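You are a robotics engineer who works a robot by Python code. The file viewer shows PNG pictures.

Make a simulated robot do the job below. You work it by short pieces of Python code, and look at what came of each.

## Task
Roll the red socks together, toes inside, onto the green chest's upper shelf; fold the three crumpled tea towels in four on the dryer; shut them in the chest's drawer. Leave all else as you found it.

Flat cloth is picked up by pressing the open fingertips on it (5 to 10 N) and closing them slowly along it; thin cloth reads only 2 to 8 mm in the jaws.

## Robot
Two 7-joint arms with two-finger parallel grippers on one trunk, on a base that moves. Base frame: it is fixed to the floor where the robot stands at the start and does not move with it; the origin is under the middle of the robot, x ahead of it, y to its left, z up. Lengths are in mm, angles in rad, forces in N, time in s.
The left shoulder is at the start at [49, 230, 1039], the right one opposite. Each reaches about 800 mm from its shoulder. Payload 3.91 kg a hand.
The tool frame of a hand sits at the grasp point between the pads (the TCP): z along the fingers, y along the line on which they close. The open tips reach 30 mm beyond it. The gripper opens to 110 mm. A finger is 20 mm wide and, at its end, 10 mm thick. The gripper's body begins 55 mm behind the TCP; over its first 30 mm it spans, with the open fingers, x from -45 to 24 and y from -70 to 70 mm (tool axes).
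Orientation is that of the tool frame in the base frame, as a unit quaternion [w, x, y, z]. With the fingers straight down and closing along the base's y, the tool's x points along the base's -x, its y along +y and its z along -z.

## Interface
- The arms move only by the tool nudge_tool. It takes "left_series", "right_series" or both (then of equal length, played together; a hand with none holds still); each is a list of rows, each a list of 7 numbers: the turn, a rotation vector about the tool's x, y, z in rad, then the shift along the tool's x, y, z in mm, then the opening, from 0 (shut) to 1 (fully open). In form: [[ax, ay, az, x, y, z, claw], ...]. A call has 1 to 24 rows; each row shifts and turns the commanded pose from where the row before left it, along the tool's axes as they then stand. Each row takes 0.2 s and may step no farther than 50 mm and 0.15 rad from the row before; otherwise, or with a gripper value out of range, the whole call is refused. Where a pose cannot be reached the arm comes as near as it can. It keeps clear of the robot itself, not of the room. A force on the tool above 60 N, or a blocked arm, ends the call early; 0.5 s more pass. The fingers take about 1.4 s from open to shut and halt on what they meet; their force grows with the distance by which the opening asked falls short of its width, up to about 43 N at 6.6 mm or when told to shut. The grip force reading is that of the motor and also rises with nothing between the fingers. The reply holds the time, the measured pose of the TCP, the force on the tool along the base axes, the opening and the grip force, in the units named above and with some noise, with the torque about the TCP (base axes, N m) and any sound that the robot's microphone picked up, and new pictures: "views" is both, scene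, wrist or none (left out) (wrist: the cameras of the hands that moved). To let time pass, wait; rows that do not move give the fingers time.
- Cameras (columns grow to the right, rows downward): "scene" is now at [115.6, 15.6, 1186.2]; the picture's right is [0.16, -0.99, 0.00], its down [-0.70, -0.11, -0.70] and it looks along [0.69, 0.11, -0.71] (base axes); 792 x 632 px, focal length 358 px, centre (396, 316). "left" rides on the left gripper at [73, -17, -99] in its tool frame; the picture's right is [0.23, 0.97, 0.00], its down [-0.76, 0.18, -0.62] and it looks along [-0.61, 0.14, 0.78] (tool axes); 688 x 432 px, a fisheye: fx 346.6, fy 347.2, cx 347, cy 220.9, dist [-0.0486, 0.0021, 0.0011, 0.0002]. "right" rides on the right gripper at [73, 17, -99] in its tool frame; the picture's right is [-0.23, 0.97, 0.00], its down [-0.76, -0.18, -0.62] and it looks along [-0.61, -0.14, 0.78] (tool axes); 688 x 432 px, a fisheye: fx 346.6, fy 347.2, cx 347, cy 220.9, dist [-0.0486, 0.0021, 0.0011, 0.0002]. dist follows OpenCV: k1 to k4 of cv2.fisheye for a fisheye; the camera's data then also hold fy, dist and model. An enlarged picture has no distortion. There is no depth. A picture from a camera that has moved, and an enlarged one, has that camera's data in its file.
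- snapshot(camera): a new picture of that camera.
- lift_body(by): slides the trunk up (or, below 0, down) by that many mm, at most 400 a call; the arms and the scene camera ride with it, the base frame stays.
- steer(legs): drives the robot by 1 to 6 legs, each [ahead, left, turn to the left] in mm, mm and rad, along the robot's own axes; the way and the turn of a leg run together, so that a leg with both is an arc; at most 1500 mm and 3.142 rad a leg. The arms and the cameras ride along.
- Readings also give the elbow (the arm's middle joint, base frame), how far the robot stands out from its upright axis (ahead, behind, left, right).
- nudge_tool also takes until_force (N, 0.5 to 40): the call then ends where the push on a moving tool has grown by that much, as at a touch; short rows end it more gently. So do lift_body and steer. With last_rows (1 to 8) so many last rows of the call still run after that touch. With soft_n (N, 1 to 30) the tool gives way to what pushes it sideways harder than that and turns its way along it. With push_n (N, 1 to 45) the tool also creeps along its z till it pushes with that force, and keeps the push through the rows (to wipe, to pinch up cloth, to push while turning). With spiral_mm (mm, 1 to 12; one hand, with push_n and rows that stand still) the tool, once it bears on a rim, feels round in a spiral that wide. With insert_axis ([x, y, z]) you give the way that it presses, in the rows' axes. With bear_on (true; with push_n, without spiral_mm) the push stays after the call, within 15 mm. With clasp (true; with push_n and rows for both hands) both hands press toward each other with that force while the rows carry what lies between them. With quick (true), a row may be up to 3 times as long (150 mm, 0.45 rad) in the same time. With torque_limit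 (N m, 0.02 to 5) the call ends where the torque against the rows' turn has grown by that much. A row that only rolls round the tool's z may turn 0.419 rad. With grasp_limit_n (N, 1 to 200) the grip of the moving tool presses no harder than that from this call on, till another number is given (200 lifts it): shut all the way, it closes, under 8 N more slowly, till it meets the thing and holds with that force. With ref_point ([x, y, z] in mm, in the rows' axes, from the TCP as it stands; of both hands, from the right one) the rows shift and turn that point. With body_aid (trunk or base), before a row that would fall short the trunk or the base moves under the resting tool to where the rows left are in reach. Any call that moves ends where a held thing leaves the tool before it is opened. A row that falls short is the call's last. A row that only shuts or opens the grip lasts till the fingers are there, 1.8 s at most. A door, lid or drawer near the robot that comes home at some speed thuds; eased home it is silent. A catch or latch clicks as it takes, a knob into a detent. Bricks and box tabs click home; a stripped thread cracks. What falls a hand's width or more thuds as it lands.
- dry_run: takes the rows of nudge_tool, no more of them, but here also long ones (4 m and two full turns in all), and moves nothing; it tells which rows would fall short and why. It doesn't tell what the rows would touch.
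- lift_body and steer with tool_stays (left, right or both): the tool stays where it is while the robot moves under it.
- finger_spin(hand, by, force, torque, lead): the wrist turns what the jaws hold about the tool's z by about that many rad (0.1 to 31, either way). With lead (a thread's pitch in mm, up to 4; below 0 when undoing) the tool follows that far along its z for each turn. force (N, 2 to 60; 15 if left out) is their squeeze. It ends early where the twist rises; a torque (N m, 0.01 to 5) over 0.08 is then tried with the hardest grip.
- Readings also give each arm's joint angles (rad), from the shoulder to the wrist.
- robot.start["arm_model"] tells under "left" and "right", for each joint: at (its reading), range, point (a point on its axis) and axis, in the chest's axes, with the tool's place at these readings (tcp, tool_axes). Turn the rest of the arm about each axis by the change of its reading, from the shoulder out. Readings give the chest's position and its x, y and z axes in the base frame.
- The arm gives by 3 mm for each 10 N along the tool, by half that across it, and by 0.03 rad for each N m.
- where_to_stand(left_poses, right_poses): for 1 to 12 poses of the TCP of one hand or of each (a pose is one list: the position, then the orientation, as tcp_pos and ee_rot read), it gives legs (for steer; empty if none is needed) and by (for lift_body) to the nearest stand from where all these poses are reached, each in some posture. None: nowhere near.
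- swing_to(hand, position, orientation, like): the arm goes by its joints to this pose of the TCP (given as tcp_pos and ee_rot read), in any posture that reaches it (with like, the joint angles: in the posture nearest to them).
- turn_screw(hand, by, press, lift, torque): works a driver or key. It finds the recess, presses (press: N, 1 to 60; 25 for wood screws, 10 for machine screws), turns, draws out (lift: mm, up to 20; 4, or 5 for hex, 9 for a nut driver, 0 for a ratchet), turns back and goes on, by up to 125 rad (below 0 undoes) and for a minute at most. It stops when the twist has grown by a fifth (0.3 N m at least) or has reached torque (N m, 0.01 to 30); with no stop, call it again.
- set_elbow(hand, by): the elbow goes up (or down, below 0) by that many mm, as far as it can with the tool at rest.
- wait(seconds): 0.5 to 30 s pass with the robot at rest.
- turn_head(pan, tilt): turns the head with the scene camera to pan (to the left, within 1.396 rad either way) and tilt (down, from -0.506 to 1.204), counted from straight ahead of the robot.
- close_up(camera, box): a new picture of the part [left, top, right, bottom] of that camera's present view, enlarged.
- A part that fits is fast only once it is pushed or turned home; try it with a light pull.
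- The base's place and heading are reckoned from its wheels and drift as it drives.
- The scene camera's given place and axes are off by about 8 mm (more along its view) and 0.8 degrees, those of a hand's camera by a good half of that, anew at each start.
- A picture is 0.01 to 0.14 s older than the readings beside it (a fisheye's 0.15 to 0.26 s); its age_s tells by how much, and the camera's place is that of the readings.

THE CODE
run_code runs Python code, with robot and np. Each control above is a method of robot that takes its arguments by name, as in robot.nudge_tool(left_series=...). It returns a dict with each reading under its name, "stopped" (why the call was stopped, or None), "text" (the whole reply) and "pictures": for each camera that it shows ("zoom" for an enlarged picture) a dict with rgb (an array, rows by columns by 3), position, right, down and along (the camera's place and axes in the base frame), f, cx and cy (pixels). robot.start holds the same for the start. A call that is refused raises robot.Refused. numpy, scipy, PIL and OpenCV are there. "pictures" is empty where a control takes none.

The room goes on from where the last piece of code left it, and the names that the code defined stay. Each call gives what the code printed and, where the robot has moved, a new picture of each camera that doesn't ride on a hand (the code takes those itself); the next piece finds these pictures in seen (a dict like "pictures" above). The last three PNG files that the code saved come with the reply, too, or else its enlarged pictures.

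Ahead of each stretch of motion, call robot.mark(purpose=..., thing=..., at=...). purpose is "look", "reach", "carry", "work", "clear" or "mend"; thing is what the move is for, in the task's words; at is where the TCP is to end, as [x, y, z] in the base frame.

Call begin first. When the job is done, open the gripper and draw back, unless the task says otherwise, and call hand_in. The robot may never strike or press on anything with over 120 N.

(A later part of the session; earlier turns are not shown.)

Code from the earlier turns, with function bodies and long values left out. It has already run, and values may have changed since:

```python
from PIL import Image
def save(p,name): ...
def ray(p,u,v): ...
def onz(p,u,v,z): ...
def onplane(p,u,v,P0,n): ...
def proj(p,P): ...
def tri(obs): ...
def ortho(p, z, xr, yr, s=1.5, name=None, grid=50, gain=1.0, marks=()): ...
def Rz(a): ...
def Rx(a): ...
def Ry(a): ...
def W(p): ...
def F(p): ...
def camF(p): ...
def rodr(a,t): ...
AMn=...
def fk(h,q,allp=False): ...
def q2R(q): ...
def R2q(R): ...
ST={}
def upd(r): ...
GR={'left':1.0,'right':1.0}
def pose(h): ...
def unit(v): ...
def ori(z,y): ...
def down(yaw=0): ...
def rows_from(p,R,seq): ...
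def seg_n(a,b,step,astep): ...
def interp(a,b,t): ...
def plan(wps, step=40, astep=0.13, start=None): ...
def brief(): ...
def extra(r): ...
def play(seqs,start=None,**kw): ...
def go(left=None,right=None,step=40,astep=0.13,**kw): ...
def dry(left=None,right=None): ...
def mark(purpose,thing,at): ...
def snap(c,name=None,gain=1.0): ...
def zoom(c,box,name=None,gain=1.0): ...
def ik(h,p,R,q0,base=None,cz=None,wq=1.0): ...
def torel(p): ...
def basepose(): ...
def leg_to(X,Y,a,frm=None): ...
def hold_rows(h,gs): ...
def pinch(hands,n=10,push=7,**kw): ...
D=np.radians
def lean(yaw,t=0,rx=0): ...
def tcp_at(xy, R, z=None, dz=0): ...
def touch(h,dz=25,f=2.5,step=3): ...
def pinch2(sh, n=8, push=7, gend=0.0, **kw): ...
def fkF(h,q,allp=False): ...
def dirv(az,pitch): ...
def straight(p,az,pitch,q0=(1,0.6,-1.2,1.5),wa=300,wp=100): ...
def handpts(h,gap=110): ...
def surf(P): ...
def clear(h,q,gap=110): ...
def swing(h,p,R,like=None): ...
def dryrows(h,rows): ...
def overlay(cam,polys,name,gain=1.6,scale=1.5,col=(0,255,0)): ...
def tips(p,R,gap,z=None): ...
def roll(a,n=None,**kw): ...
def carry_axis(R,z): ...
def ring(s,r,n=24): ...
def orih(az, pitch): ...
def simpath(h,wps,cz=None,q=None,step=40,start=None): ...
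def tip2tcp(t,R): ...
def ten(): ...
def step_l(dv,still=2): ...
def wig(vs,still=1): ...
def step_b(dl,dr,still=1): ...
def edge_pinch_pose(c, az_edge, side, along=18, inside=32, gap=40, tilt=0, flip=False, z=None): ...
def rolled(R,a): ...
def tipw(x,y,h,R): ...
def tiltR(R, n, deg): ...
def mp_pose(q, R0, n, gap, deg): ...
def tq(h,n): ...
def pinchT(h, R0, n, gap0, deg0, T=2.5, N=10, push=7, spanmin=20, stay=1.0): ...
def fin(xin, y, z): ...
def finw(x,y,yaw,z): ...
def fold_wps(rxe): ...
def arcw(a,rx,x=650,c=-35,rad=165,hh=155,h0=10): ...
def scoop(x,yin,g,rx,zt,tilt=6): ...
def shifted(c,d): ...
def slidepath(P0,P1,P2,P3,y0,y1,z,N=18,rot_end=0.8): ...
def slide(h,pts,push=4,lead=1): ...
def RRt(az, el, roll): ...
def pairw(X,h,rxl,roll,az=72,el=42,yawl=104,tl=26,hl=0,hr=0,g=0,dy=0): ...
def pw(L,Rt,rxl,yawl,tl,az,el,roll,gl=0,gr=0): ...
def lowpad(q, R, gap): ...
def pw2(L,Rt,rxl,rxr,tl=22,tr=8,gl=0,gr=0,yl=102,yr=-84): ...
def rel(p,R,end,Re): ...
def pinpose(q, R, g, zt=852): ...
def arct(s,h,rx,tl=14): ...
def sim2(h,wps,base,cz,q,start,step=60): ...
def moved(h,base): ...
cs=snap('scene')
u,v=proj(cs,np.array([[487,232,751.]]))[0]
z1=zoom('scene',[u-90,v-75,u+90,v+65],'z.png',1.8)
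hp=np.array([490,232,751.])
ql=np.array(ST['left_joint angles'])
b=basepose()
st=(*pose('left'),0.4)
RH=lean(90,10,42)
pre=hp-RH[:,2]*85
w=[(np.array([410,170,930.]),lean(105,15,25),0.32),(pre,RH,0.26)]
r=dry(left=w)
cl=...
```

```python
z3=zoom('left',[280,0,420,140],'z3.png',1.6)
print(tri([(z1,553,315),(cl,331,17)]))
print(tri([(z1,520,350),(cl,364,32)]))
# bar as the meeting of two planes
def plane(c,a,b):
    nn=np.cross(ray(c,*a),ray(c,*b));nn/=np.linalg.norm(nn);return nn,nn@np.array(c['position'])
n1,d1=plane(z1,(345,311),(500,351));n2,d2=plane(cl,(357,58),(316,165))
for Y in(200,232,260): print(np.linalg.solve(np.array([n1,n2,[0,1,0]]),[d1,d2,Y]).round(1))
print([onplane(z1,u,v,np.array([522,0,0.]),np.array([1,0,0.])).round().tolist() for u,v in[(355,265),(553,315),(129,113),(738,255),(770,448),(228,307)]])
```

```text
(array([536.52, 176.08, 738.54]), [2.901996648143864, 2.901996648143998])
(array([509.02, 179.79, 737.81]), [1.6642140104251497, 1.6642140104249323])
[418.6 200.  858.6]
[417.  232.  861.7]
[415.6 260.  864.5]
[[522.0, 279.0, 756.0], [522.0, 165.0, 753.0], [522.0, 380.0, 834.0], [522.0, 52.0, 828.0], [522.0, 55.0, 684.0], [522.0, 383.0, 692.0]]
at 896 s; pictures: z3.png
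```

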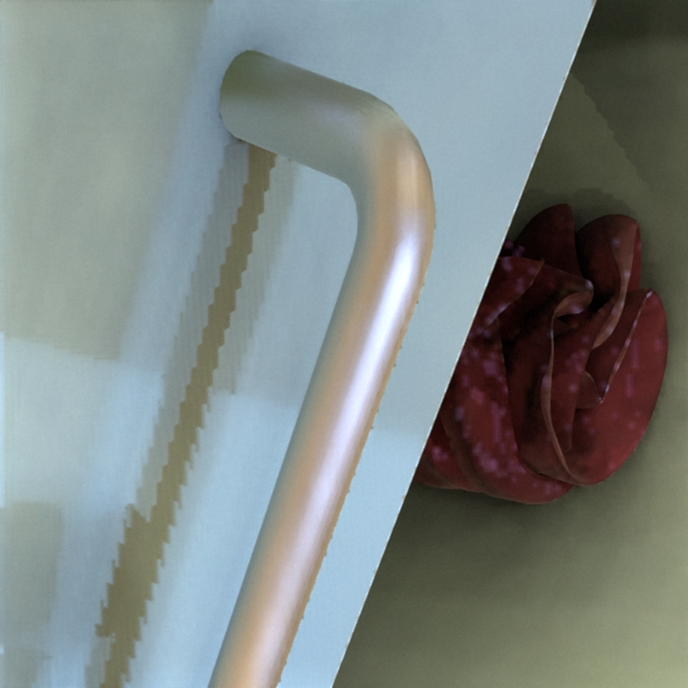

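```python
print(cl['position'])
print('top edge',[onz(cl,u,v,849).round(1).tolist() for u,v in[(166,20),(140,150),(138,250)]])
print('scene top edge',[onz(z1,u,v,849).round(1).tolist() for u,v in[(82,75),(400,150),(772,228)]])
for X in (515,520,525,530):
    P=onplane(z3,238,97,np.array([X,0,0.]),np.array([1,0,0.]));B=onz(z3,330,450,P[2]);S=onplane(z1,553,315,np.array([X,0,0.]),np.array([1,0,0.]))
    print(X,P.round(1),B.round(1),S.round(1),'slab bottom',onplane(cl,172,130,np.array([X-8,0,0.]),np.array([1,0,0.])).round(1))
d=np.linalg.norm(onz(z3,295,440,750)-onz(z3,365,462,750));print('dia',d)
```

```text
[380.04 186.19 909.8 ]
top edge [[537.9, 197.1, 849.0], [543.4, 266.7, 849.0], [543.5, 335.6, 849.0]]
scene top edge [[526.6, 403.7, 849.0], [522.4, 222.0, 849.0], [523.8, 33.7, 849.0]]
515 [515.  176.8 770.8] [484.5 208.8 770.8] [515.  158.9 762. ] slab bottom [507.  241.3 848. ]
520 [520.  176.4 765.7] [488.4 209.6 765.7] [520.  163.2 755.4] slab bottom [512.  243.4 845.6]
525 [525.  176.1 760.5] [492.3 210.4 760.5] [525.  167.5 748.9] slab bottom [517.  245.6 843.1]
530 [530.  175.7 755.4] [496.2 211.3 755.4] [530.  171.8 742.4] slab bottom [522.  247.8 840.7]
dia 13.321077121191362
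at 896 s; pictures: none, as the robot has not moved
```

```python
bar=np.array([497,228,754.]);c0=cl;z30=z3
p=bar-RH[:,2]*45
go(left=[(p,RH,0.25)],step=20)
cl=snap('left','l.png',1.4);z3=zoom('left',[270,0,450,200],'z3.png',1.6);print(cl['position'],pose('left')[0])
```

```text
> left joints allow a turn about the tool's z of: [1.396, -6.283]
  > stops so far: 2
[412.18 177.93 881.9 ] [466.4 234.4 786.1]
at 897 s; pictures: scene, l.png, z3.png
```

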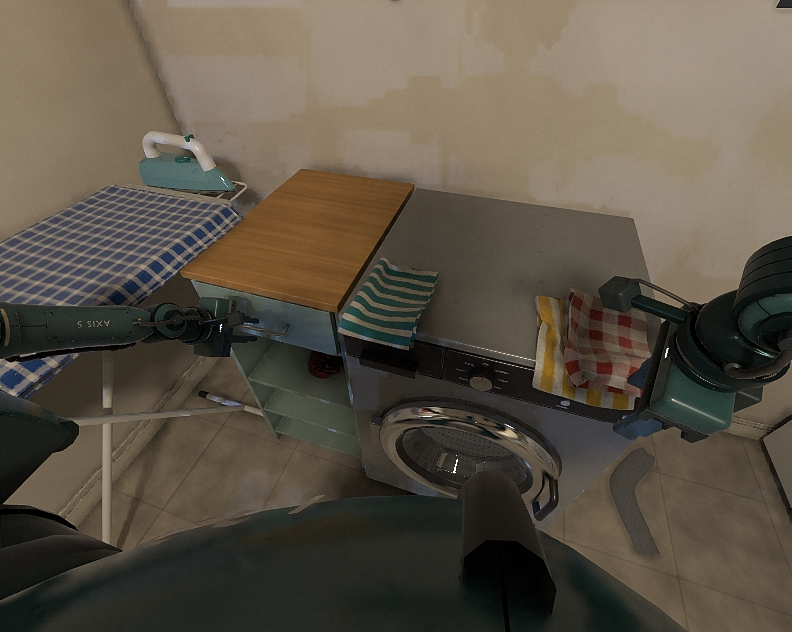

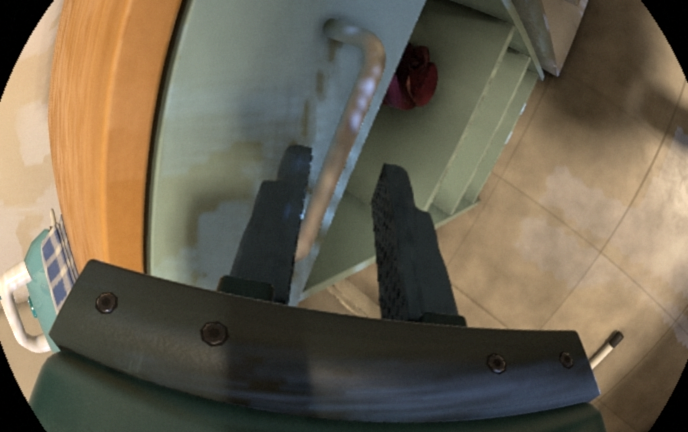

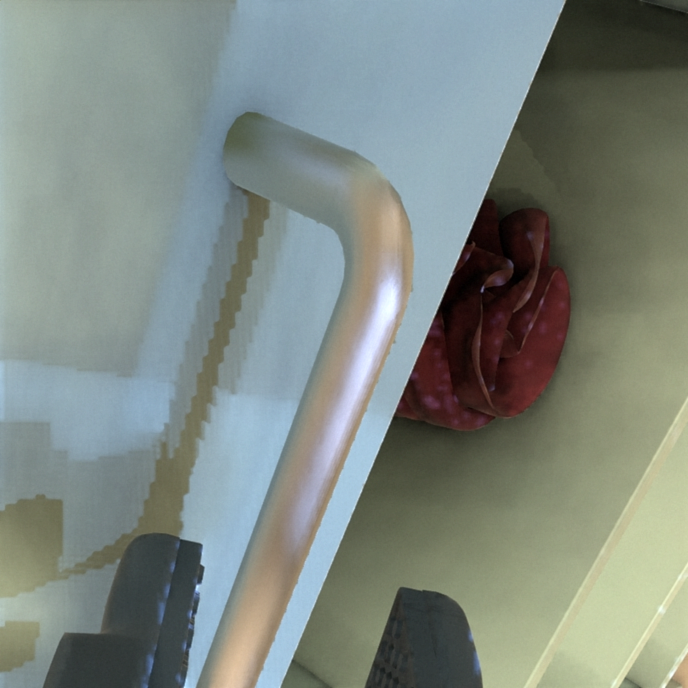

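```python
def barinfo(c,L,Rr):
    a,_=plane(c,*L);b,_=plane(c,*Rr);al=np.arccos(abs(a@b))
    m=ray(c,*((np.array(L[0])+Rr[0])/2));m=m[[0,2]]/np.linalg.norm(m[[0,2]]);return al,m
a1,m1=barinfo(z30,[(343,290),(210,686)],[(421,290),(277,686)])
a2,m2=barinfo(z3,[(325,335),(198,686)],[(397,335),(256,686)])
print(a1,a2,m1,m2)
C1=np.array(z30['position'])[[0,2]];C2=np.array(z3['position'])[[0,2]];dd=(C2-C1)@m1
d2=dd*a1/(a2-a1);print(d2,d2*a2,C2+m2*d2)
for Dm in(11,12,13): print(Dm,C1+m1*Dm/a1,C2+m2*Dm/a2)
print(tri([(z30,238,97),(z3,240,150)]))
```

```text
0.04993626327229432 0.06604071076122228 [ 0.6 -0.8] [ 0.56 -0.83]
129.04461128529258 8.522197849186368 [484.89 775.29]
11 [512.52 733.8 ] [506.03 744.3 ]
12 [524.56 717.81] [514.57 731.79]
13 [536.6  701.81] [523.1  719.28]
(array([539.46, 175.32, 746.53]), [0.6610902092853262, 0.6610902092853164])
at 897 s; pictures: none, as the robot has not moved
```

```python
bar=np.array([502,230,750.])
p=bar-RH[:,2]*14
r=go(left=[(p,RH,0.23)],step=6,until_force=4)
print(pose('left')[0],F(ST['left_ft_force']))
cl=snap('left','l.png',1.4)
```

```text
> left joints allow a turn about the tool's z of: [1.222, -6.283]
  > stops so far: 2
[492.82 231.65 760.9 ] [-0.47  0.6   0.6 ]
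at 899 s; pictures: scene, l.png
```

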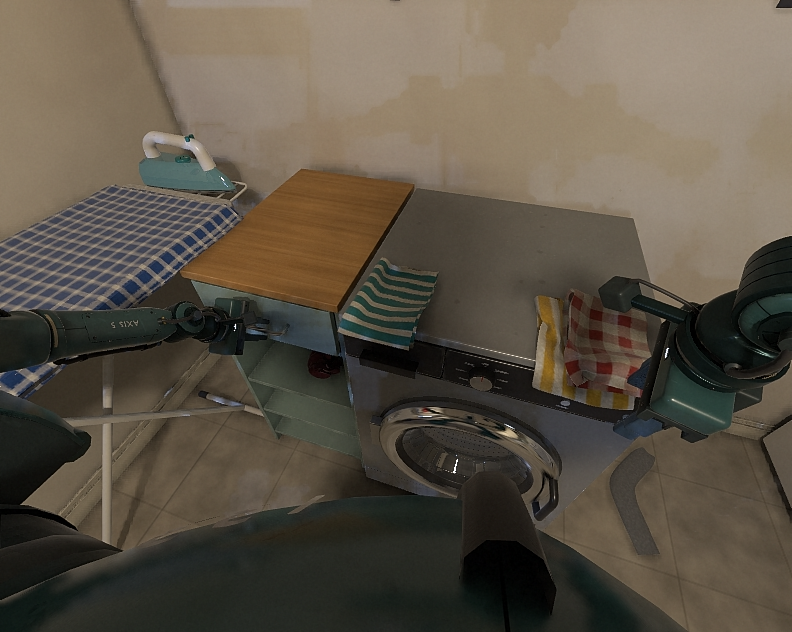

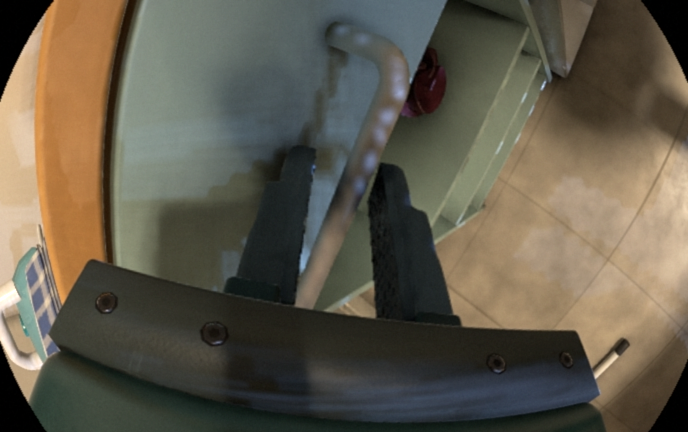

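```python
mark('work','chest drawer',[150,232,761])
r=upd(robot.nudge_tool(left_series=hold_rows('left',[0.15,0.08,0.0,0.0]),soft_n=4));GR['left']=0.0
print(ST['left_finger_gap'],ST['left_grip_force'],F(ST['left_ft_force']),pose('left')[0])
p0,R=pose('left')
r=go(left=[(p0+[-60,0,0],None,0)],step=15,soft_n=6)
print(pose('left')[0],F(ST['left_ft_force']));snap('left','l.png',1.4)
```

```text
11.3 40.8 [-0.8  -0.11  0.3 ] [493.13 231.63 760.9 ]
  > left joints allow a turn about the tool's z of: [2.793, -6.283]
  > stops so far: 2
[432.91 232.67 760.8 ] [1.96 3.11 0.9 ]
at 902 s; pictures: scene, l.png
```

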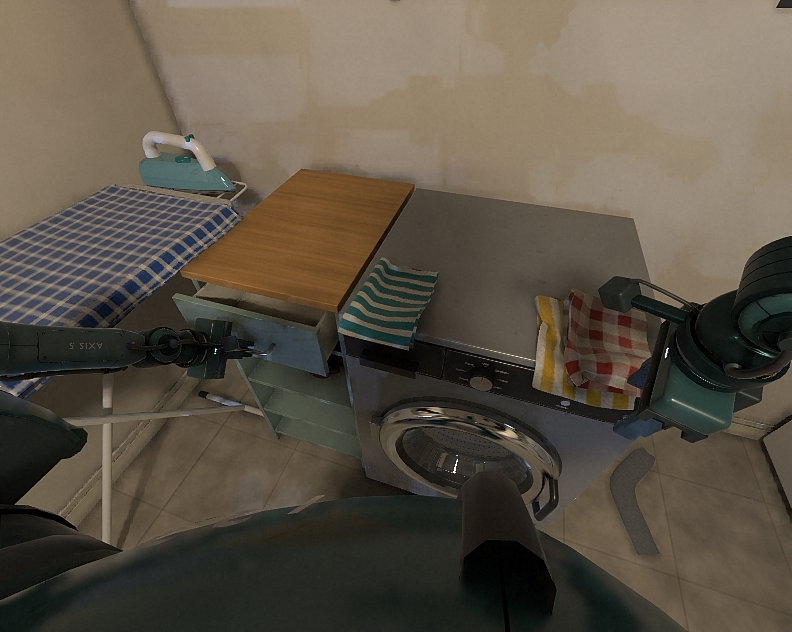

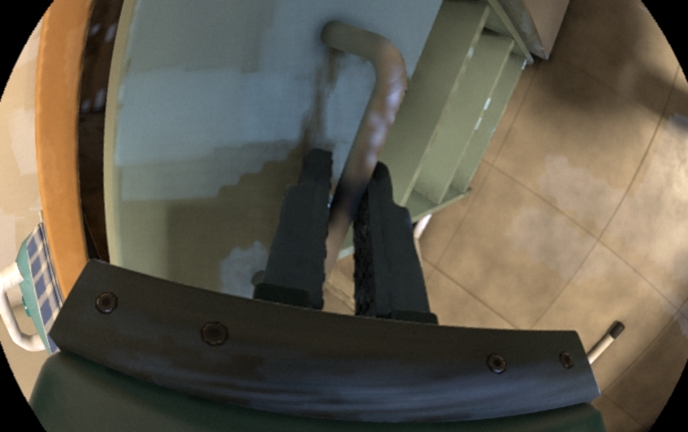

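```python
p0,R=pose('left')
r=go(left=[(p0+[-170,4,0],None,0)],step=22,soft_n=4)
print(pose('left')[0],F(ST['left_ft_force']))
p0,R=pose('left')
r=go(left=[(p0+[-130,3,0],None,0)],step=8,soft_n=4,until_force=9)
brief();print(F(ST['left_elbow']))
```

```text
> left joints allow a turn about the tool's z of: [1.222, -4.712]
  > stops so far: 2
[262.95 234.82 760.2 ] [ 2.33  5.59 -2.5 ]
  > left joints allow a turn about the tool's z of: [1.222, -4.712]
  > stops so far: 2
left p [134.04 236.8  760.1 ] z [0.68, -0.13, -0.72] y [-0.73, 0.01, -0.68] F [2.5  2.64 2.4 ] gap 9.6 gf 33.8 q [0.43, 1.66, -2.0, 1.82, -1.6, -0.73, -1.7]
right p [ 342.15 -426.12 1005.3 ] z [0.22, 0.02, -0.98] y [0.94, -0.26, 0.2] F [-0.17 -0.15  0.3 ] gap 54.5 gf 0.0 q [1.1, 0.85, -1.06, 2.26, -1.93, 1.79, -0.07]
t 909.8 base [ -42.67 -243.56] -0.008 chest z 1192.9 stopped None
[   3.26  292.84 1197.1 ]
at 910 s; pictures: scene
```

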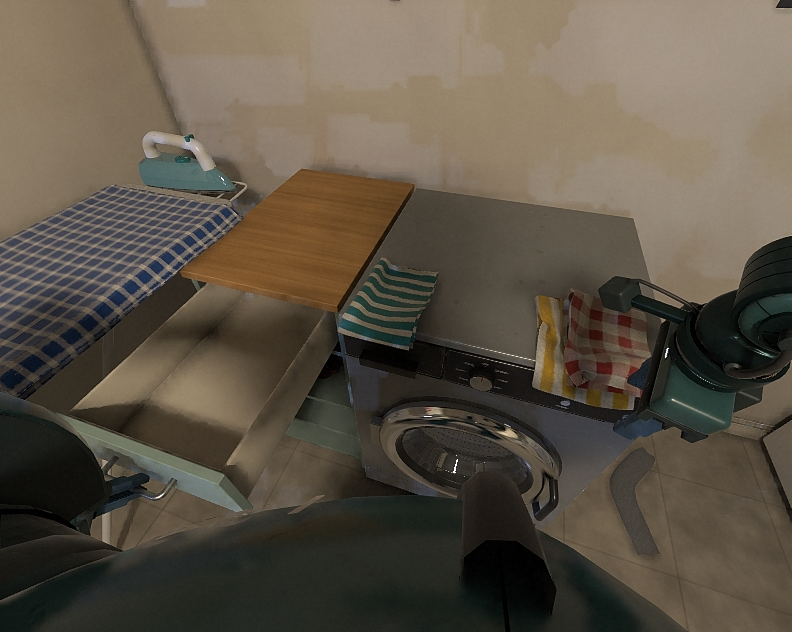

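```python
p0,R=pose('left')
r=go(left=[(p0+[-28,0.5,0],None,0)],step=6,soft_n=4,until_force=7)
p0,R=pose('left');print(p0,F(ST['left_ft_force']))
mark('clear','chest drawer',p0+[0,0,200])
w=[(p0,R,0.14),(p0,R,0.22),(p0-R[:,2]*28,R,0.25),(p0+[-22,-3,70],lean(90,10,34),0.28),(np.array([150,215,930.]),lean(92,8,22),0.3),(np.array([270,130,975.]),lean(92,8,22),0.32)]
r=dry(left=w)
if r['text'].startswith('every'):
    go(left=w,step=35)
    brief();cl=snap('left','l.png',1.4);cs=snap('scene');zoom('scene',[50,250,380,540],'z.png',1.7)
```

```text
> left joints allow a turn about the tool's z of: [1.222, -4.712]
  > stops so far: 2
[105.8  237.09 760.3 ] [2.   1.05 2.  ]
every row is in reach
  > left joints allow a turn about the tool's z of: [3.491, -3.84]
  > stops so far: 2
left p [269.87 130.25 973.  ] z [0.37, -0.12, -0.92] y [-0.93, -0.09, -0.36] F [-0.32  0.02 -0.1 ] gap 33.6 gf 0.0 q [0.04, 2.24, -0.67, 2.4, -1.74, 0.32, -0.72]
right p [ 342.1  -425.93 1005.4 ] z [0.22, 0.02, -0.98] y [0.94, -0.26, 0.2] F [-0.03  0.51  0.3 ] gap 54.5 gf 0.0 q [1.1, 0.85, -1.06, 2.26, -1.93, 1.79, -0.07]
t 915.0 base [ -42.67 -243.56] -0.008 chest z 1193.3 stopped None
at 915 s; pictures: scene, l.png, z.png
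```

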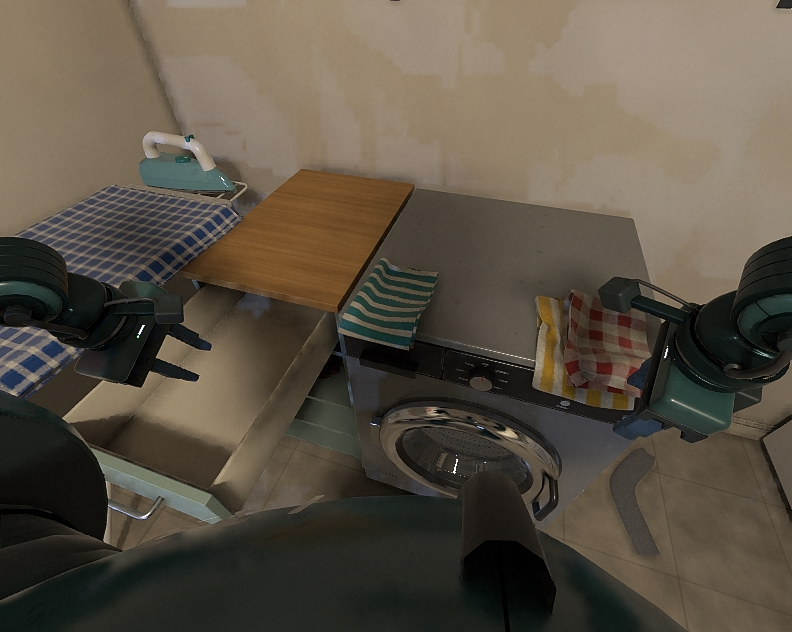

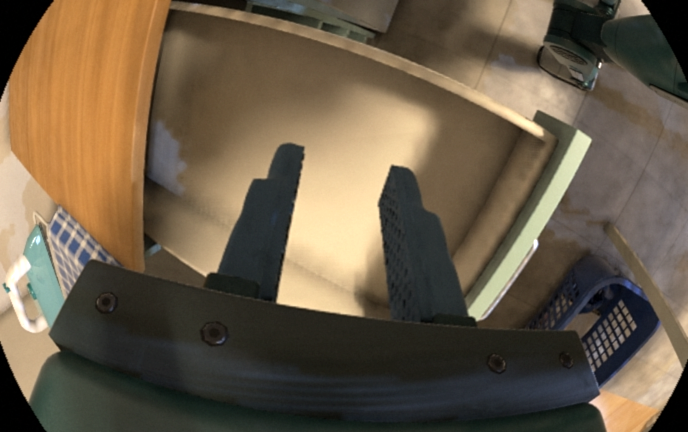

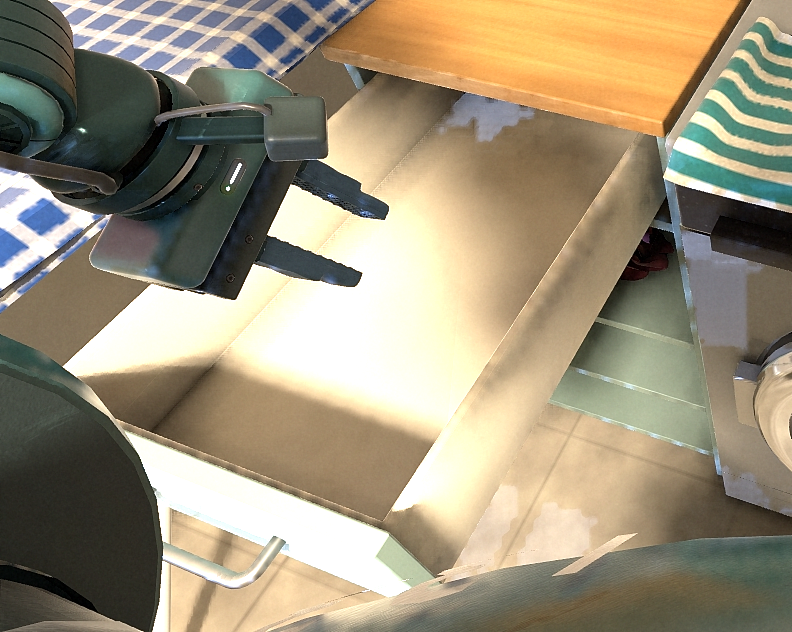

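```python
print(brief())
cs2=snap('scene','s.png')
cl2=snap('left','l.png')
cr2=snap('right','r.png')
```

```text
left p [269.87 130.25 973.  ] z [0.37, -0.12, -0.92] y [-0.93, -0.09, -0.36] F [-0.32  0.02 -0.1 ] gap 33.6 gf 0.0 q [0.04, 2.24, -0.67, 2.4, -1.74, 0.32, -0.72]
right p [ 342.1  -425.93 1005.4 ] z [0.22, 0.02, -0.98] y [0.94, -0.26, 0.2] F [-0.03  0.51  0.3 ] gap 54.5 gf 0.0 q [1.1, 0.85, -1.06, 2.26, -1.93, 1.79, -0.07]
t 915.0 base [ -42.67 -243.56] -0.008 chest z 1193.3 stopped None
None
at 915 s; pictures: s.png, l.png, r.png
```

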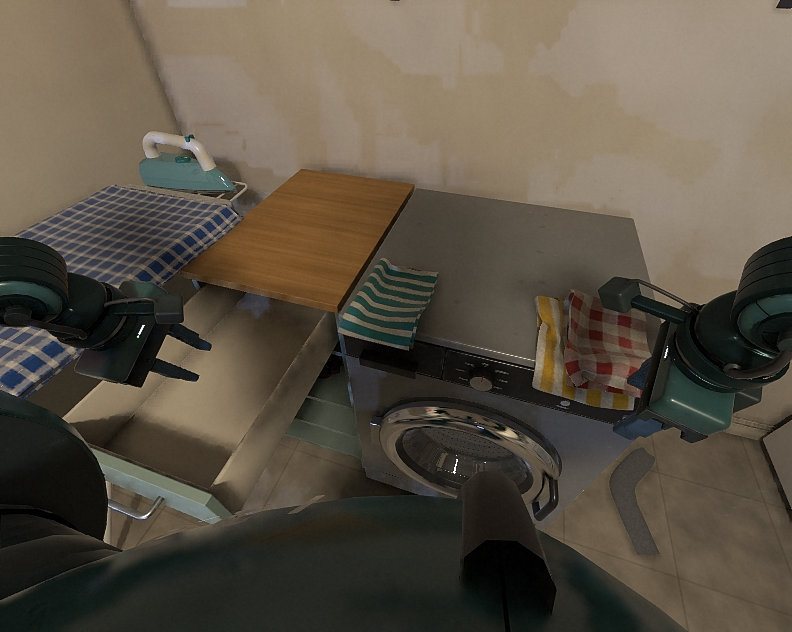

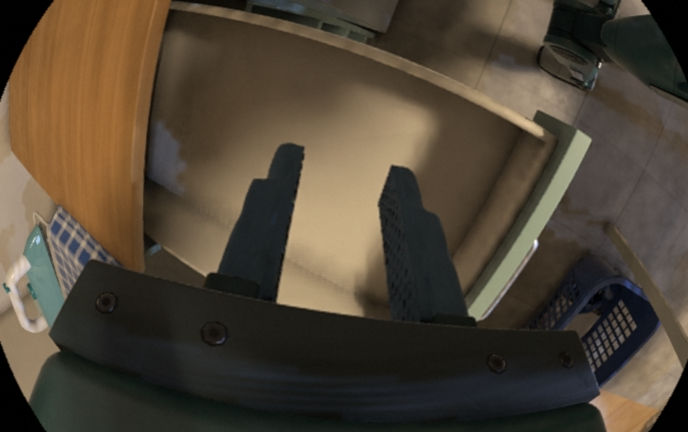

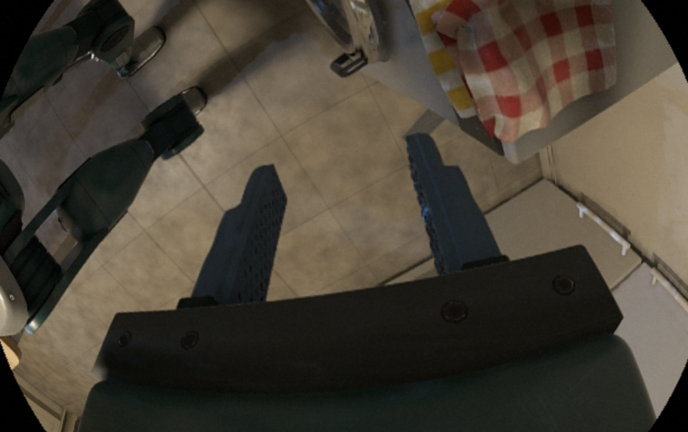

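```python
z1=zoom('scene',[40,250,380,540],'z1.png',1.5)
z2=zoom('scene',[300,240,480,390],'z2.png',1.4)
Image.fromarray(np.clip(cl2['rgb']*1.3,0,255).astype(np.uint8)).resize((1376,864),Image.BICUBIC).save('l.png')
print(z1['rgb'].shape,z2['rgb'].shape)
print(cs2['position'],cl2['position'])
```

```text
(632, 792, 3) (632, 792, 3)
[  72.38 -220.89 1340.2 ] [ 251.35   71.13 1079.8 ]
at 915 s; pictures: z1.png, z2.png, l.png
```

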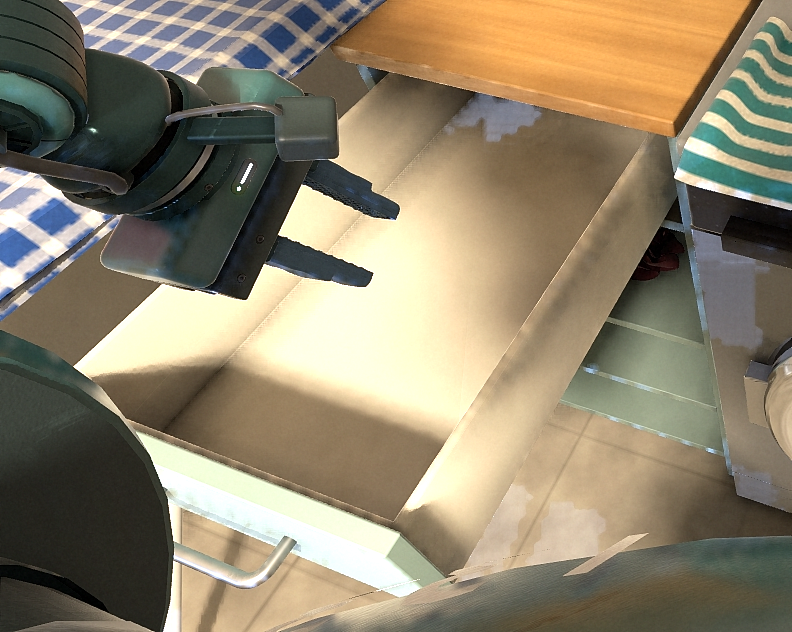

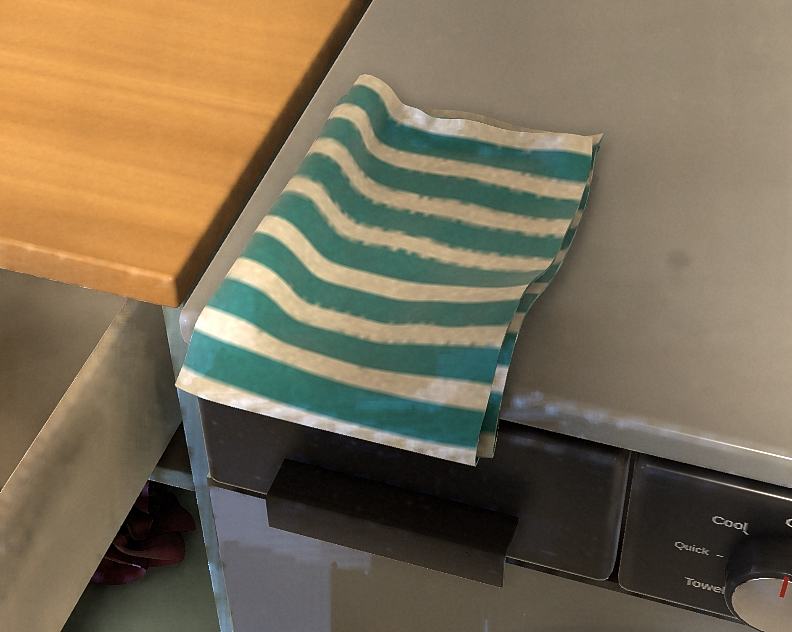

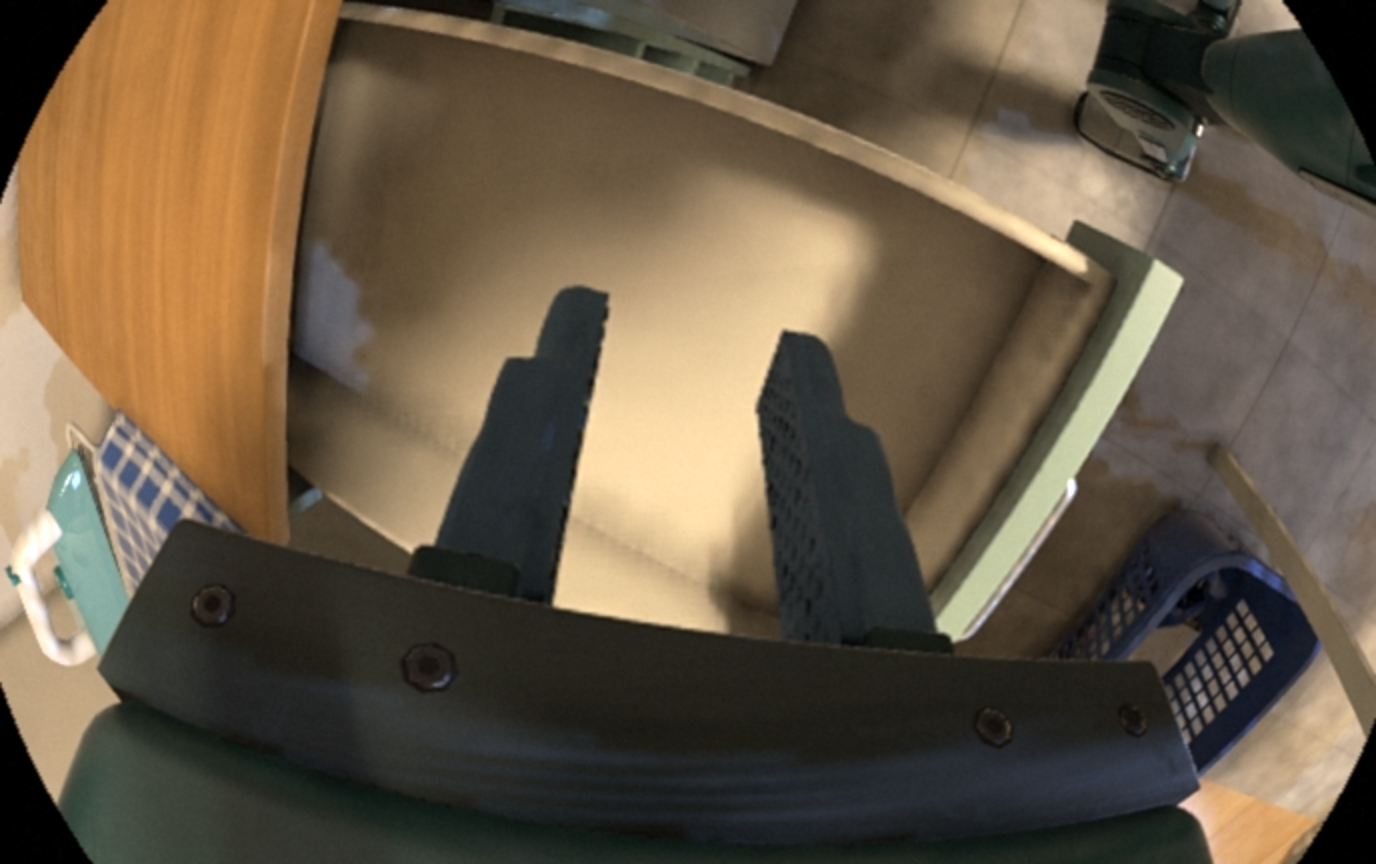

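```python
def lineX(obs):
    # lines along X: solve (Y,z)
    A=[];b=[]
    for p,u,v in obs:
        d=ray(p,u,v);o=np.array(p['position']);n=np.array([-d[2],d[1]]);n/=np.linalg.norm(n);A.append(n);b.append(n@o[1:])
    x,res,_,_=np.linalg.lstsq(np.array(A),np.array(b),rcond=None);return x,np.array(A)@x-np.array(b)
print('near wall top inner edge',lineX([(cl2,345/2,21/2),(cl2,700/2,92/2),(cl2,1085/2,277/2),(z1,648,132),(z1,520,325),(z1,395,520)]))
print('far floor seam',lineX([(cl2,300/2,360/2),(cl2,580/2,520/2),(cl2,700/2,580/2),(z1,470,100),(z1,380,195),(z1,230,365),(z1,165,430)]))
print('far wall top',lineX([(cl2,330/2,498/2),(cl2,405/2,550/2),(z1,385,78),(z1,345,115),(z1,155,290),(z1,80,365)]))
for zz in (800,810,820):
    print(zz,[onz(z1,u,v,zz) for u,v in[(648,132),(395,520),(385,78),(80,365),(135,422)]],[onz(cl2,u/2,v/2,zz) for u,v in[(345,21),(1085,277),(1112,283),(330,498)]])
for zz in (670,690,710):
    print(zz,[onz(z1,u,v,zz) for u,v in[(470,100),(165,430)]],[onz(cl2,u/2,v/2,zz) for u,v in[(300,360),(700,580),(1035,265),(905,515)]])
for zz in (845,855):print([onz(z2,u,v,zz) for u,v in[(176,386),(476,463),(495,457),(365,75),(602,135)]])
```

```text
near wall top inner edge (array([ 84.95, 797.09]), array([-0.23,  2.71, -2.7 ,  4.51, -1.36, -2.93]))
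far floor seam (array([654.76, 390.77]), array([ 1.38, -1.96, -1.29,  7.39, -0.03,  0.52, -6.02]))
far wall top (array([  45.07, 1101.79]), array([ 0.22,  0.31,  1.48,  0.84, -1.69, -1.15]))
800 [array([548.75,  78.18, 800.  ]), array([169.24,  86.67, 800.  ]), array([543.45, 376.73, 800.  ]), array([196.19, 385.65, 800.  ]), array([172.9, 307.5, 800. ])] [array([565.66,  85.03, 800.  ]), array([171.33,  87.48, 800.  ]), array([159.43,  83.77, 800.  ]), array([530.63, 406.99, 800.  ])]
810 [array([539.93,  72.65, 810.  ]), array([167.45,  80.97, 810.  ]), array([534.73, 365.67, 810.  ]), array([193.9 , 374.42, 810.  ]), array([171.04, 297.72, 810.  ])] [array([554.43,  84.54, 810.  ]), array([174.19,  86.9 , 810.  ]), array([162.72,  83.32, 810.  ]), array([520.65, 394.99, 810.  ])]
820 [array([531.11,  67.11, 820.  ]), array([165.66,  75.28, 820.  ]), array([526.01, 354.61, 820.  ]), array([191.61, 363.19, 820.  ]), array([169.18, 287.94, 820.  ])] [array([543.19,  84.04, 820.  ]), array([177.05,  86.31, 820.  ]), array([166.  ,  82.87, 820.  ]), array([510.66, 382.98, 820.  ])]
670 [array([651.57, 390.17, 670.  ]), array([198.9 , 403.03, 670.  ])] [array([709.59, 417.17, 670.  ]), array([274.23, 419.25, 670.  ]), array([165.64, 103.83, 670.  ]), array([164.57, 291.08, 670.  ])]
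690 [array([634.28, 371.93, 690.  ]), array([195.13, 384.41, 690.  ])] [array([687.22, 400.28, 690.  ]), array([273.12, 402.26, 690.  ]), array([169.82, 102.24, 690.  ]), array([168.8 , 280.35, 690.  ])]
710 [array([617. , 353.7, 710. ]), array([191.35, 365.79, 710.  ])] [array([664.86, 383.39, 710.  ]), array([272.  , 385.27, 710.  ]), array([174.  , 100.64, 710.  ]), array([173.04, 269.61, 710.  ])]
[array([464.87,   8.68, 845.  ]), array([ 460.88, -128.86,  845.  ]), array([ 466.28, -135.67,  845.  ]), array([703.88,  -0.39, 845.  ]), array([ 690.02, -134.52,  845.  ])]
[array([456.94,   4.04, 855.  ]), array([ 453.03, -130.72,  855.  ]), array([ 458.33, -137.39,  855.  ]), array([691.13,  -4.84, 855.  ]), array([ 677.55, -136.27,  855.  ])]
at 915 s; pictures: none, as the robot has not moved
```

```python
p,R=pose('left');q0=np.array(ST['left_joint angles']);b=basepose();cz=ST['chest position'][2]
def show(out,every=1):
    for i,(p,q,e,m,el,wr) in enumerate(out):
        if i%every==0 or i==len(out)-1 or e>3: print(np.round(p),np.round(q,2),'err %.1f marg %.2f'%(e,m),'elb',np.round(el))
for t,rx in[(0,45),(8,45),(8,55),(0,55),(8,65)]:
    Rg=lean(90,t,rx)
    wps=[(lowpad([430,-60,850],Rg,50),Rg,50),(lowpad([485,-60,840],Rg,50),Rg,50)]
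    out=sim2('left',wps,b,cz,q0,(p,R,34))
    print(t,rx,'maxerr',max(o[2] for o in out).round(1),'minmarg',min(o[3] for o in out).round(2),np.round(out[-1][1],2))
```

```text
0 45 maxerr 1.8 minmarg 0.03 [ 1.42  0.77 -2.    1.91 -2.77  1.03  0.12]
8 45 maxerr 5.9 minmarg 0.03 [ 0.92  0.88 -1.37  1.92 -2.79  0.99 -0.19]
8 55 maxerr 37.9 minmarg 0.03 [ 0.22  0.59 -0.46  1.94 -2.83  0.97 -0.89]
0 55 maxerr 34.2 minmarg 0.03 [ 1.78  0.46 -2.54  1.94 -2.83  1.05  0.69]
8 65 maxerr 18.8 minmarg 0.03 [-0.06 -0.37  0.24  1.94 -2.83  0.75 -2.1 ]
at 915 s; pictures: none, as the robot has not moved
```

```python
print(np.round(AMn['left']['rng'],2).tolist());print(np.round(AMn['right']['rng'],2).tolist())
for yaw,t,rx in[(90,8,40),(90,8,45),(90,0,50),(90,8,50),(90,8,55),(90,15,50),(80,8,50),(80,8,55),(100,8,50)]:
    Rg=lean(yaw,t,rx)
    print(yaw,t,rx,end=': ')
    r=dry(left=[(lowpad([425,-50,870],Rg,50),Rg,50),(lowpad([440,-60,835],Rg,50),Rg,50),(lowpad([485,-60,840],Rg,50),Rg,50)])
```

```text
[[-1.15, 2.97], [-0.4, 2.57], [-2.57, 2.57], [0.03, 2.51], [-2.86, 2.86], [-2.01, 2.01], [-3.0, 3.0]]
[[-1.15, 2.97], [-0.4, 2.57], [-2.57, 2.57], [0.03, 2.51], [-2.86, 2.86], [-2.01, 2.01], [-3.0, 3.0]]
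90 8 40: every row is in reach
90 8 45: left hand would fall short: row 2 (row 2: joint 5 at its end (1 is at the shoulder); short by 11.0 mm and 0.017 rad; another posture of the arm reaches the last pose; with body_aid the robot looks for a place from which the rows are in reach)
90 0 50: left hand would fall short: row 1, 2, 3 (row 1: joint 5 at its end (1 is at the shoulder); short by 44.0 mm and 0.087 rad; another posture of the arm reaches the last pose; with body_aid the robot looks for a place from which the rows are in reach)
90 8 50: left hand would fall short: row 1, 2, 3 (row 1: joint 5 at its end (1 is at the shoulder); short by 27.0 mm and 0.052 rad; another posture of the arm reaches the last pose; with body_aid the robot looks for a place from which the rows are in reach)
90 8 55: left hand would fall short: row 1, 2, 3 (row 1: joint 5 at its end (1 is at the shoulder); short by 49.0 mm and 0.122 rad; another posture of the arm reaches the last pose; with body_aid the robot looks for a place from which the rows are in reach)
90 15 50: left hand would fall short: row 1, 2, 3 (row 1: joint 5 at its end (1 is at the shoulder); short by 8.0 mm and 0.017 rad; another posture of the arm reaches the last pose; with body_aid the robot looks for a place from which the rows are in reach)
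80 8 50: every row is in reach
80 8 55: every row is in reach
100 8 50: left hand would fall short: row 1, 2, 3 (row 1: joint 5 at its end (1 is at the shoulder); short by 47.0 mm and 0.105 rad; another posture of the arm reaches the last pose; with body_aid the robot looks for a place from which the rows are in reach)
at 915 s; pictures: scene
```

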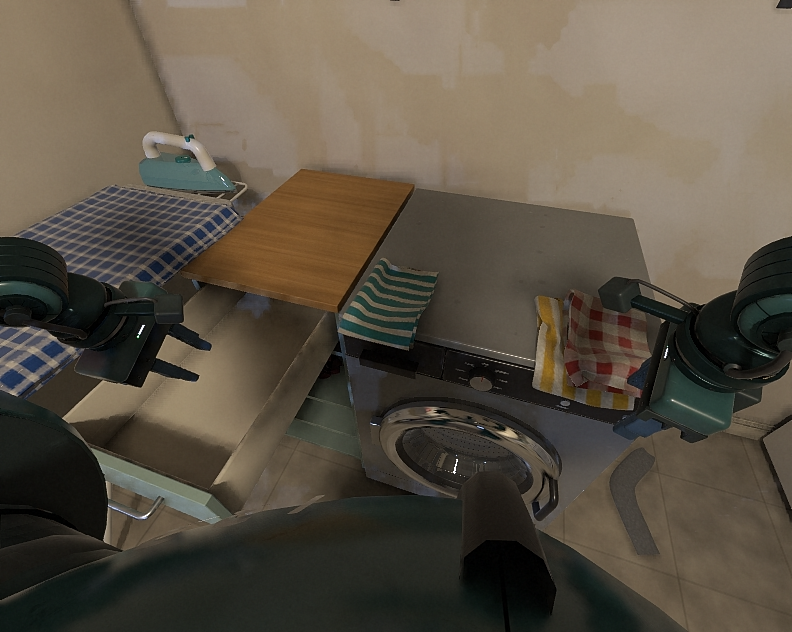

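```python
def LL(rx,phi): return lean(90,0,rx)@Ry(D(phi))
def LR(rx,phi): return lean(-90,0,-rx)@Ry(D(phi))
print(LL(50,15).round(2));print(LR(50,15).round(2))
p,R=pose('left');q0=np.array(ST['left_joint angles']);b=basepose()
for cz_ in (1193,1120,1060):
  for rx,phi in[(50,0),(50,10),(60,10),(50,20),(60,20)]:
    Rg=LL(rx,phi);R2=LL(40,phi)
    for Yl in (160,):
        wps=[(lowpad([425,-55,850],Rg,50),Rg,50),(lowpad([485,-60,840],Rg,50),Rg,50),(np.array([420,-50,1040]),R2,0),(np.array([420,Yl,1030]),R2,0),(np.array([430,Yl,900]),R2,0),(np.array([345,Yl,740]),R2,0)]
        out=sim2('left',wps,b,cz_,q0,(p+[0,0,cz_-1193],R,34))
        print(cz_,rx,phi,'maxerr',max(o[2] for o in out).round(1),'minmarg',min(o[3] for o in out).round(2),np.round(out[-1][1],2),'elbow minz',min(o[4][2] for o in out).round())
```

```text
[[-0.2  -0.64  0.74]
 [-0.97  0.   -0.26]
 [ 0.17 -0.77 -0.62]]
[[-0.2   0.64  0.74]
 [ 0.97  0.    0.26]
 [ 0.17  0.77 -0.62]]
1193 50 0 maxerr 19.8 minmarg 0.03 [-0.34  1.03 -0.32  1.79 -2.83  0.51 -0.78] elbow minz 1032.0
1193 50 10 maxerr 12.5 minmarg 0.03 [-0.41  0.76  0.05  1.71 -2.17  0.6  -1.71] elbow minz 928.0
1193 60 10 maxerr 10.0 minmarg 0.03 [-0.39  0.63  0.15  1.71 -2.18  0.71 -1.83] elbow minz 899.0
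1193 50 20 maxerr 0.1 minmarg 0.11 [-0.15  1.23 -0.61  1.6  -1.11  0.19 -2.27] elbow minz 1002.0
1193 60 20 maxerr 0.1 minmarg 0.03 [-0.35  0.62  0.21  1.6  -1.85  0.83 -2.16] elbow minz 946.0
1120 50 0 maxerr 0.8 minmarg 0.03 [-0.42  1.33 -0.28  2.   -2.83  0.56 -0.49] elbow minz 977.0
1120 50 10 maxerr 0.1 minmarg 0.08 [-0.49  0.79  0.23  1.92 -2.18  0.78 -1.6 ] elbow minz 922.0
1120 60 10 maxerr 17.1 minmarg 0.03 [-0.32  0.38  0.46  1.92 -2.29  1.14 -1.94] elbow minz 813.0
1120 50 20 maxerr 0.1 minmarg 0.1 [-0.47  0.8   0.27  1.81 -1.82  0.82 -1.91] elbow minz 922.0
1120 60 20 maxerr 0.1 minmarg 0.03 [-0.45  0.76  0.29  1.81 -1.85  0.87 -1.92] elbow minz 913.0
1060 50 0 maxerr 0.1 minmarg 0.03 [ 0.31  1.63 -1.01  2.14 -2.82  0.55 -0.24] elbow minz 891.0
1060 50 10 maxerr 0.1 minmarg 0.06 [-0.45  0.71  0.41  2.06 -2.17  1.05 -1.62] elbow minz 845.0
1060 60 10 maxerr 5.8 minmarg 0.03 [-0.43  0.66  0.43  2.06 -2.18  1.09 -1.66] elbow minz 834.0
1060 50 20 maxerr 0.1 minmarg 0.09 [-0.43  0.71  0.45  1.95 -1.89  1.08 -1.83] elbow minz 845.0
1060 60 20 maxerr 0.1 minmarg 0.05 [ 0.41  1.67 -1.14  1.95 -1.11  0.13 -1.94] elbow minz 910.0
at 915 s; pictures: none, as the robot has not moved
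```

```python
pr,Rr=pose('right');qr=np.array(ST['right_joint angles']);b=basepose()
res={}
for cz_ in (1193,1100,1020):
  for rx,phi in[(70,0),(70,15),(80,15),(70,-15),(80,0)]:
    Rg=LR(rx,phi)
    wps=[(lowpad([420,-455,800],Rg,60),Rg,60),(lowpad([480,-455,800],Rg,60),Rg,60),(lowpad([490,-455,855],Rg,60),Rg,60),(np.array([420,-440,1060]),LR(40,phi),0)]
    out=sim2('right',wps,b,cz_,qr,(pr+[0,0,cz_-1193],Rr,55))
    res[(cz_,rx,phi)]=out[-1][1]
    print(cz_,rx,phi,'maxerr',max(o[2] for o in out).round(1),'minmarg',min(o[3] for o in out).round(2),np.round(out[-1][1],2))
```

```text
1193 70 0 maxerr 101.6 minmarg 0.03 [ 2.41  0.7  -2.49  2.27 -2.09  0.89  0.12]
1193 70 15 maxerr 16.7 minmarg 0.03 [ 0.51  0.31 -0.11  2.26 -2.56  1.91 -1.16]
1193 80 15 maxerr 26.2 minmarg 0.03 [ 0.5   0.19 -0.05  2.26 -2.65  1.98 -1.28]
1193 70 -15 maxerr 45.0 minmarg 0.03 [ 2.28  0.58 -2.33  2.22 -2.02  1.24  0.19]
1193 80 0 maxerr 126.1 minmarg 0.03 [ 2.42  0.7  -2.49  2.27 -2.09  0.88  0.13]
1100 70 0 maxerr 77.3 minmarg 0.03 [ 2.6   0.76 -2.36  2.2  -1.71  0.98 -0.19]
1100 70 15 maxerr 3.5 minmarg 0.03 [ 0.89  0.53 -0.27  2.2  -2.23  1.98 -0.86]
1100 80 15 maxerr 9.7 minmarg 0.03 [ 0.89  0.53 -0.27  2.2  -2.23  1.98 -0.86]
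1100 70 -15 maxerr 22.2 minmarg 0.03 [ 2.46  0.64 -2.2   2.16 -1.75  1.31 -0.06]
1100 80 0 maxerr 103.1 minmarg 0.03 [ 2.61  0.75 -2.38  2.2  -1.7   0.97 -0.19]
1020 70 0 maxerr 49.4 minmarg 0.03 [ 2.6   0.81 -2.12  2.06 -1.51  1.19 -0.4 ]
1020 70 15 maxerr 0.7 minmarg 0.03 [ 1.23  0.63 -0.42  2.06 -1.99  1.98 -0.72]
1020 80 15 maxerr 10.8 minmarg 0.03 [ 1.23  0.63 -0.42  2.06 -1.99  1.98 -0.72]
1020 70 -15 maxerr 0.2 minmarg 0.03 [ 2.55  0.66 -2.07  2.03 -1.58  1.43 -0.26]
1020 80 0 maxerr 78.3 minmarg 0.03 [ 2.57  0.83 -2.08  2.06 -1.52  1.22 -0.4 ]
at 915 s; pictures: none, as the robot has not moved
```

```python
q00=res[(1100,70,15)]
for Yl in (180,275):
 for phi in (0,15):
  for base in [(0,-225,0.5),(100,-225,0.5),(0,-225,0.9),(100,-225,0.9),(100,-225,1.25)]:
    line=''
    for cz_ in (1193,1100):
        R2=LR(40,phi)
        T=Rz(base[2]-b[2]);st=(T@(np.array([420,-440,1060.])-[b[0],b[1],0])+[base[0],base[1],0],T@R2,0)
        q,e,ea=ik('right',st[0],st[1],q00,base=base,cz=cz_)
        wps=[(np.array([420,Yl,1050]),R2,0),(np.array([430,Yl,900]),R2,0),(np.array([345,Yl,745]),R2,0)]
        out=sim2('right',wps,base,cz_,q,st,step=90)
        line+=' | cz %d err %.1f marg %.2f'%(cz_,max(o[2] for o in out),min(o[3] for o in out))
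    print(Yl,phi,base,line)
```

```text
180 0 (0, -225, 0.5)  | cz 1193 err 91.2 marg 0.03 | cz 1100 err 67.5 marg 0.03
180 0 (100, -225, 0.5)  | cz 1193 err 115.9 marg 0.03 | cz 1100 err 100.0 marg 0.03
180 0 (0, -225, 0.9)  | cz 1193 err 0.1 marg 0.03 | cz 1100 err 0.0 marg 0.03
180 0 (100, -225, 0.9)  | cz 1193 err 8.5 marg 0.03 | cz 1100 err 0.0 marg 0.03
180 0 (100, -225, 1.25)  | cz 1193 err 0.1 marg 0.03 | cz 1100 err 0.0 marg 0.03
180 15 (0, -225, 0.5)  | cz 1193 err 47.6 marg 0.03 | cz 1100 err 19.4 marg 0.03
180 15 (100, -225, 0.5)  | cz 1193 err 76.4 marg 0.03 | cz 1100 err 55.3 marg 0.03
180 15 (0, -225, 0.9)  | cz 1193 err 0.0 marg 0.03 | cz 1100 err 0.0 marg 0.03
180 15 (100, -225, 0.9)  | cz 1193 err 0.1 marg 0.03 | cz 1100 err 0.0 marg 0.03
180 15 (100, -225, 1.25)  | cz 1193 err 0.1 marg 0.03 | cz 1100 err 0.0 marg 0.03
275 0 (0, -225, 0.5)  | cz 1193 err 187.1 marg 0.03 | cz 1100 err 163.2 marg 0.03
275 0 (100, -225, 0.5)  | cz 1193 err 207.7 marg 0.03 | cz 1100 err 190.3 marg 0.03
275 0 (0, -225, 0.9)  | cz 1193 err 72.6 marg 0.03 | cz 1100 err 37.6 marg 0.03
275 0 (100, -225, 0.9)  | cz 1193 err 93.1 marg 0.03 | cz 1100 err 64.9 marg 0.03
275 0 (100, -225, 1.25)  | cz 1193 err 4.5 marg 0.03 | cz 1100 err 0.0 marg 0.03
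275 15 (0, -225, 0.5)  | cz 1193 err 144.8 marg 0.03 | cz 1100 err 116.9 marg 0.03
275 15 (100, -225, 0.5)  | cz 1193 err 167.2 marg 0.03 | cz 1100 err 145.0 marg 0.03
275 15 (0, -225, 0.9)  | cz 1193 err 29.1 marg 0.03 | cz 1100 err 0.0 marg 0.03
275 15 (100, -225, 0.9)  | cz 1193 err 50.6 marg 0.03 | cz 1100 err 19.9 marg 0.03
275 15 (100, -225, 1.25)  | cz 1193 err 0.1 marg 0.03 | cz 1100 err 0.0 marg 0.03
at 915 s; pictures: none, as the robot has not moved
```

```python
import io,contextlib
def relw(wps,base,cz):
    b=basepose();T=Rz(b[2]-base[2]);dz=ST['chest position'][2]-cz
    return [(T@(np.asarray(p,float)-[base[0],base[1],0])+[b[0],b[1],dz],T@R,g) for p,R,g in wps]
def dryq(**kw):
    with contextlib.redirect_stdout(io.StringIO()):
        r=dry(**kw)
    return r['text'][:150]
b=basepose()
for cz_ in (1193,1120,1060):
  for rx,phi in[(50,15),(55,20),(60,20)]:
    Rg=LL(rx,phi);R2=LL(40,phi)
    wps=[(lowpad([420,-45,850],Rg,50),Rg,50),(lowpad([485,-60,840],Rg,50),Rg,50),(np.array([420,-50,1040]),R2,0),(np.array([420,160,1030]),R2,0),(np.array([440,160,900]),R2,0),(np.array([345,160,740]),R2,0)]
    print('L',cz_,rx,phi,dryq(left=relw(wps,b,cz_)))
for cz_ in (1120,1060,1000):
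  for rx,phi in[(70,15),(70,25),(80,20)]:
    Rg=LR(rx,phi)
    wps=[(lowpad([420,-470,830],Rg,60),Rg,60),(lowpad([480,-455,800],Rg,60),Rg,60),(lowpad([490,-455,855],Rg,60),Rg,60),(np.array([440,-440,1060]),LR(50,phi),0)]
    print('R',cz_,rx,phi,dryq(right=relw(wps,b,cz_)))
```

```text
L 1193 50 15 every row is in reach
L 1193 55 20 every row is in reach
L 1193 60 20 every row is in reach
L 1120 50 15 every row is in reach
L 1120 55 20 every row is in reach
L 1120 60 20 every row is in reach
L 1060 50 15 every row is in reach
L 1060 55 20 every row is in reach
L 1060 60 20 every row is in reach
R 1120 70 15 every row is in reach
R 1120 70 25 every row is in reach
R 1120 80 20 every row is in reach
R 1060 70 15 every row is in reach
R 1060 70 25 every row is in reach
R 1060 80 20 every row is in reach
R 1000 70 15 every row is in reach
R 1000 70 25 every row is in reach
R 1000 80 20 right hand would fall short: row 1 (row 1: joint 4 at its end (1 is at the shoulder); short by 41.0 mm and 0.576 rad; another posture of the arm reach
at 915 s; pictures: scene
```

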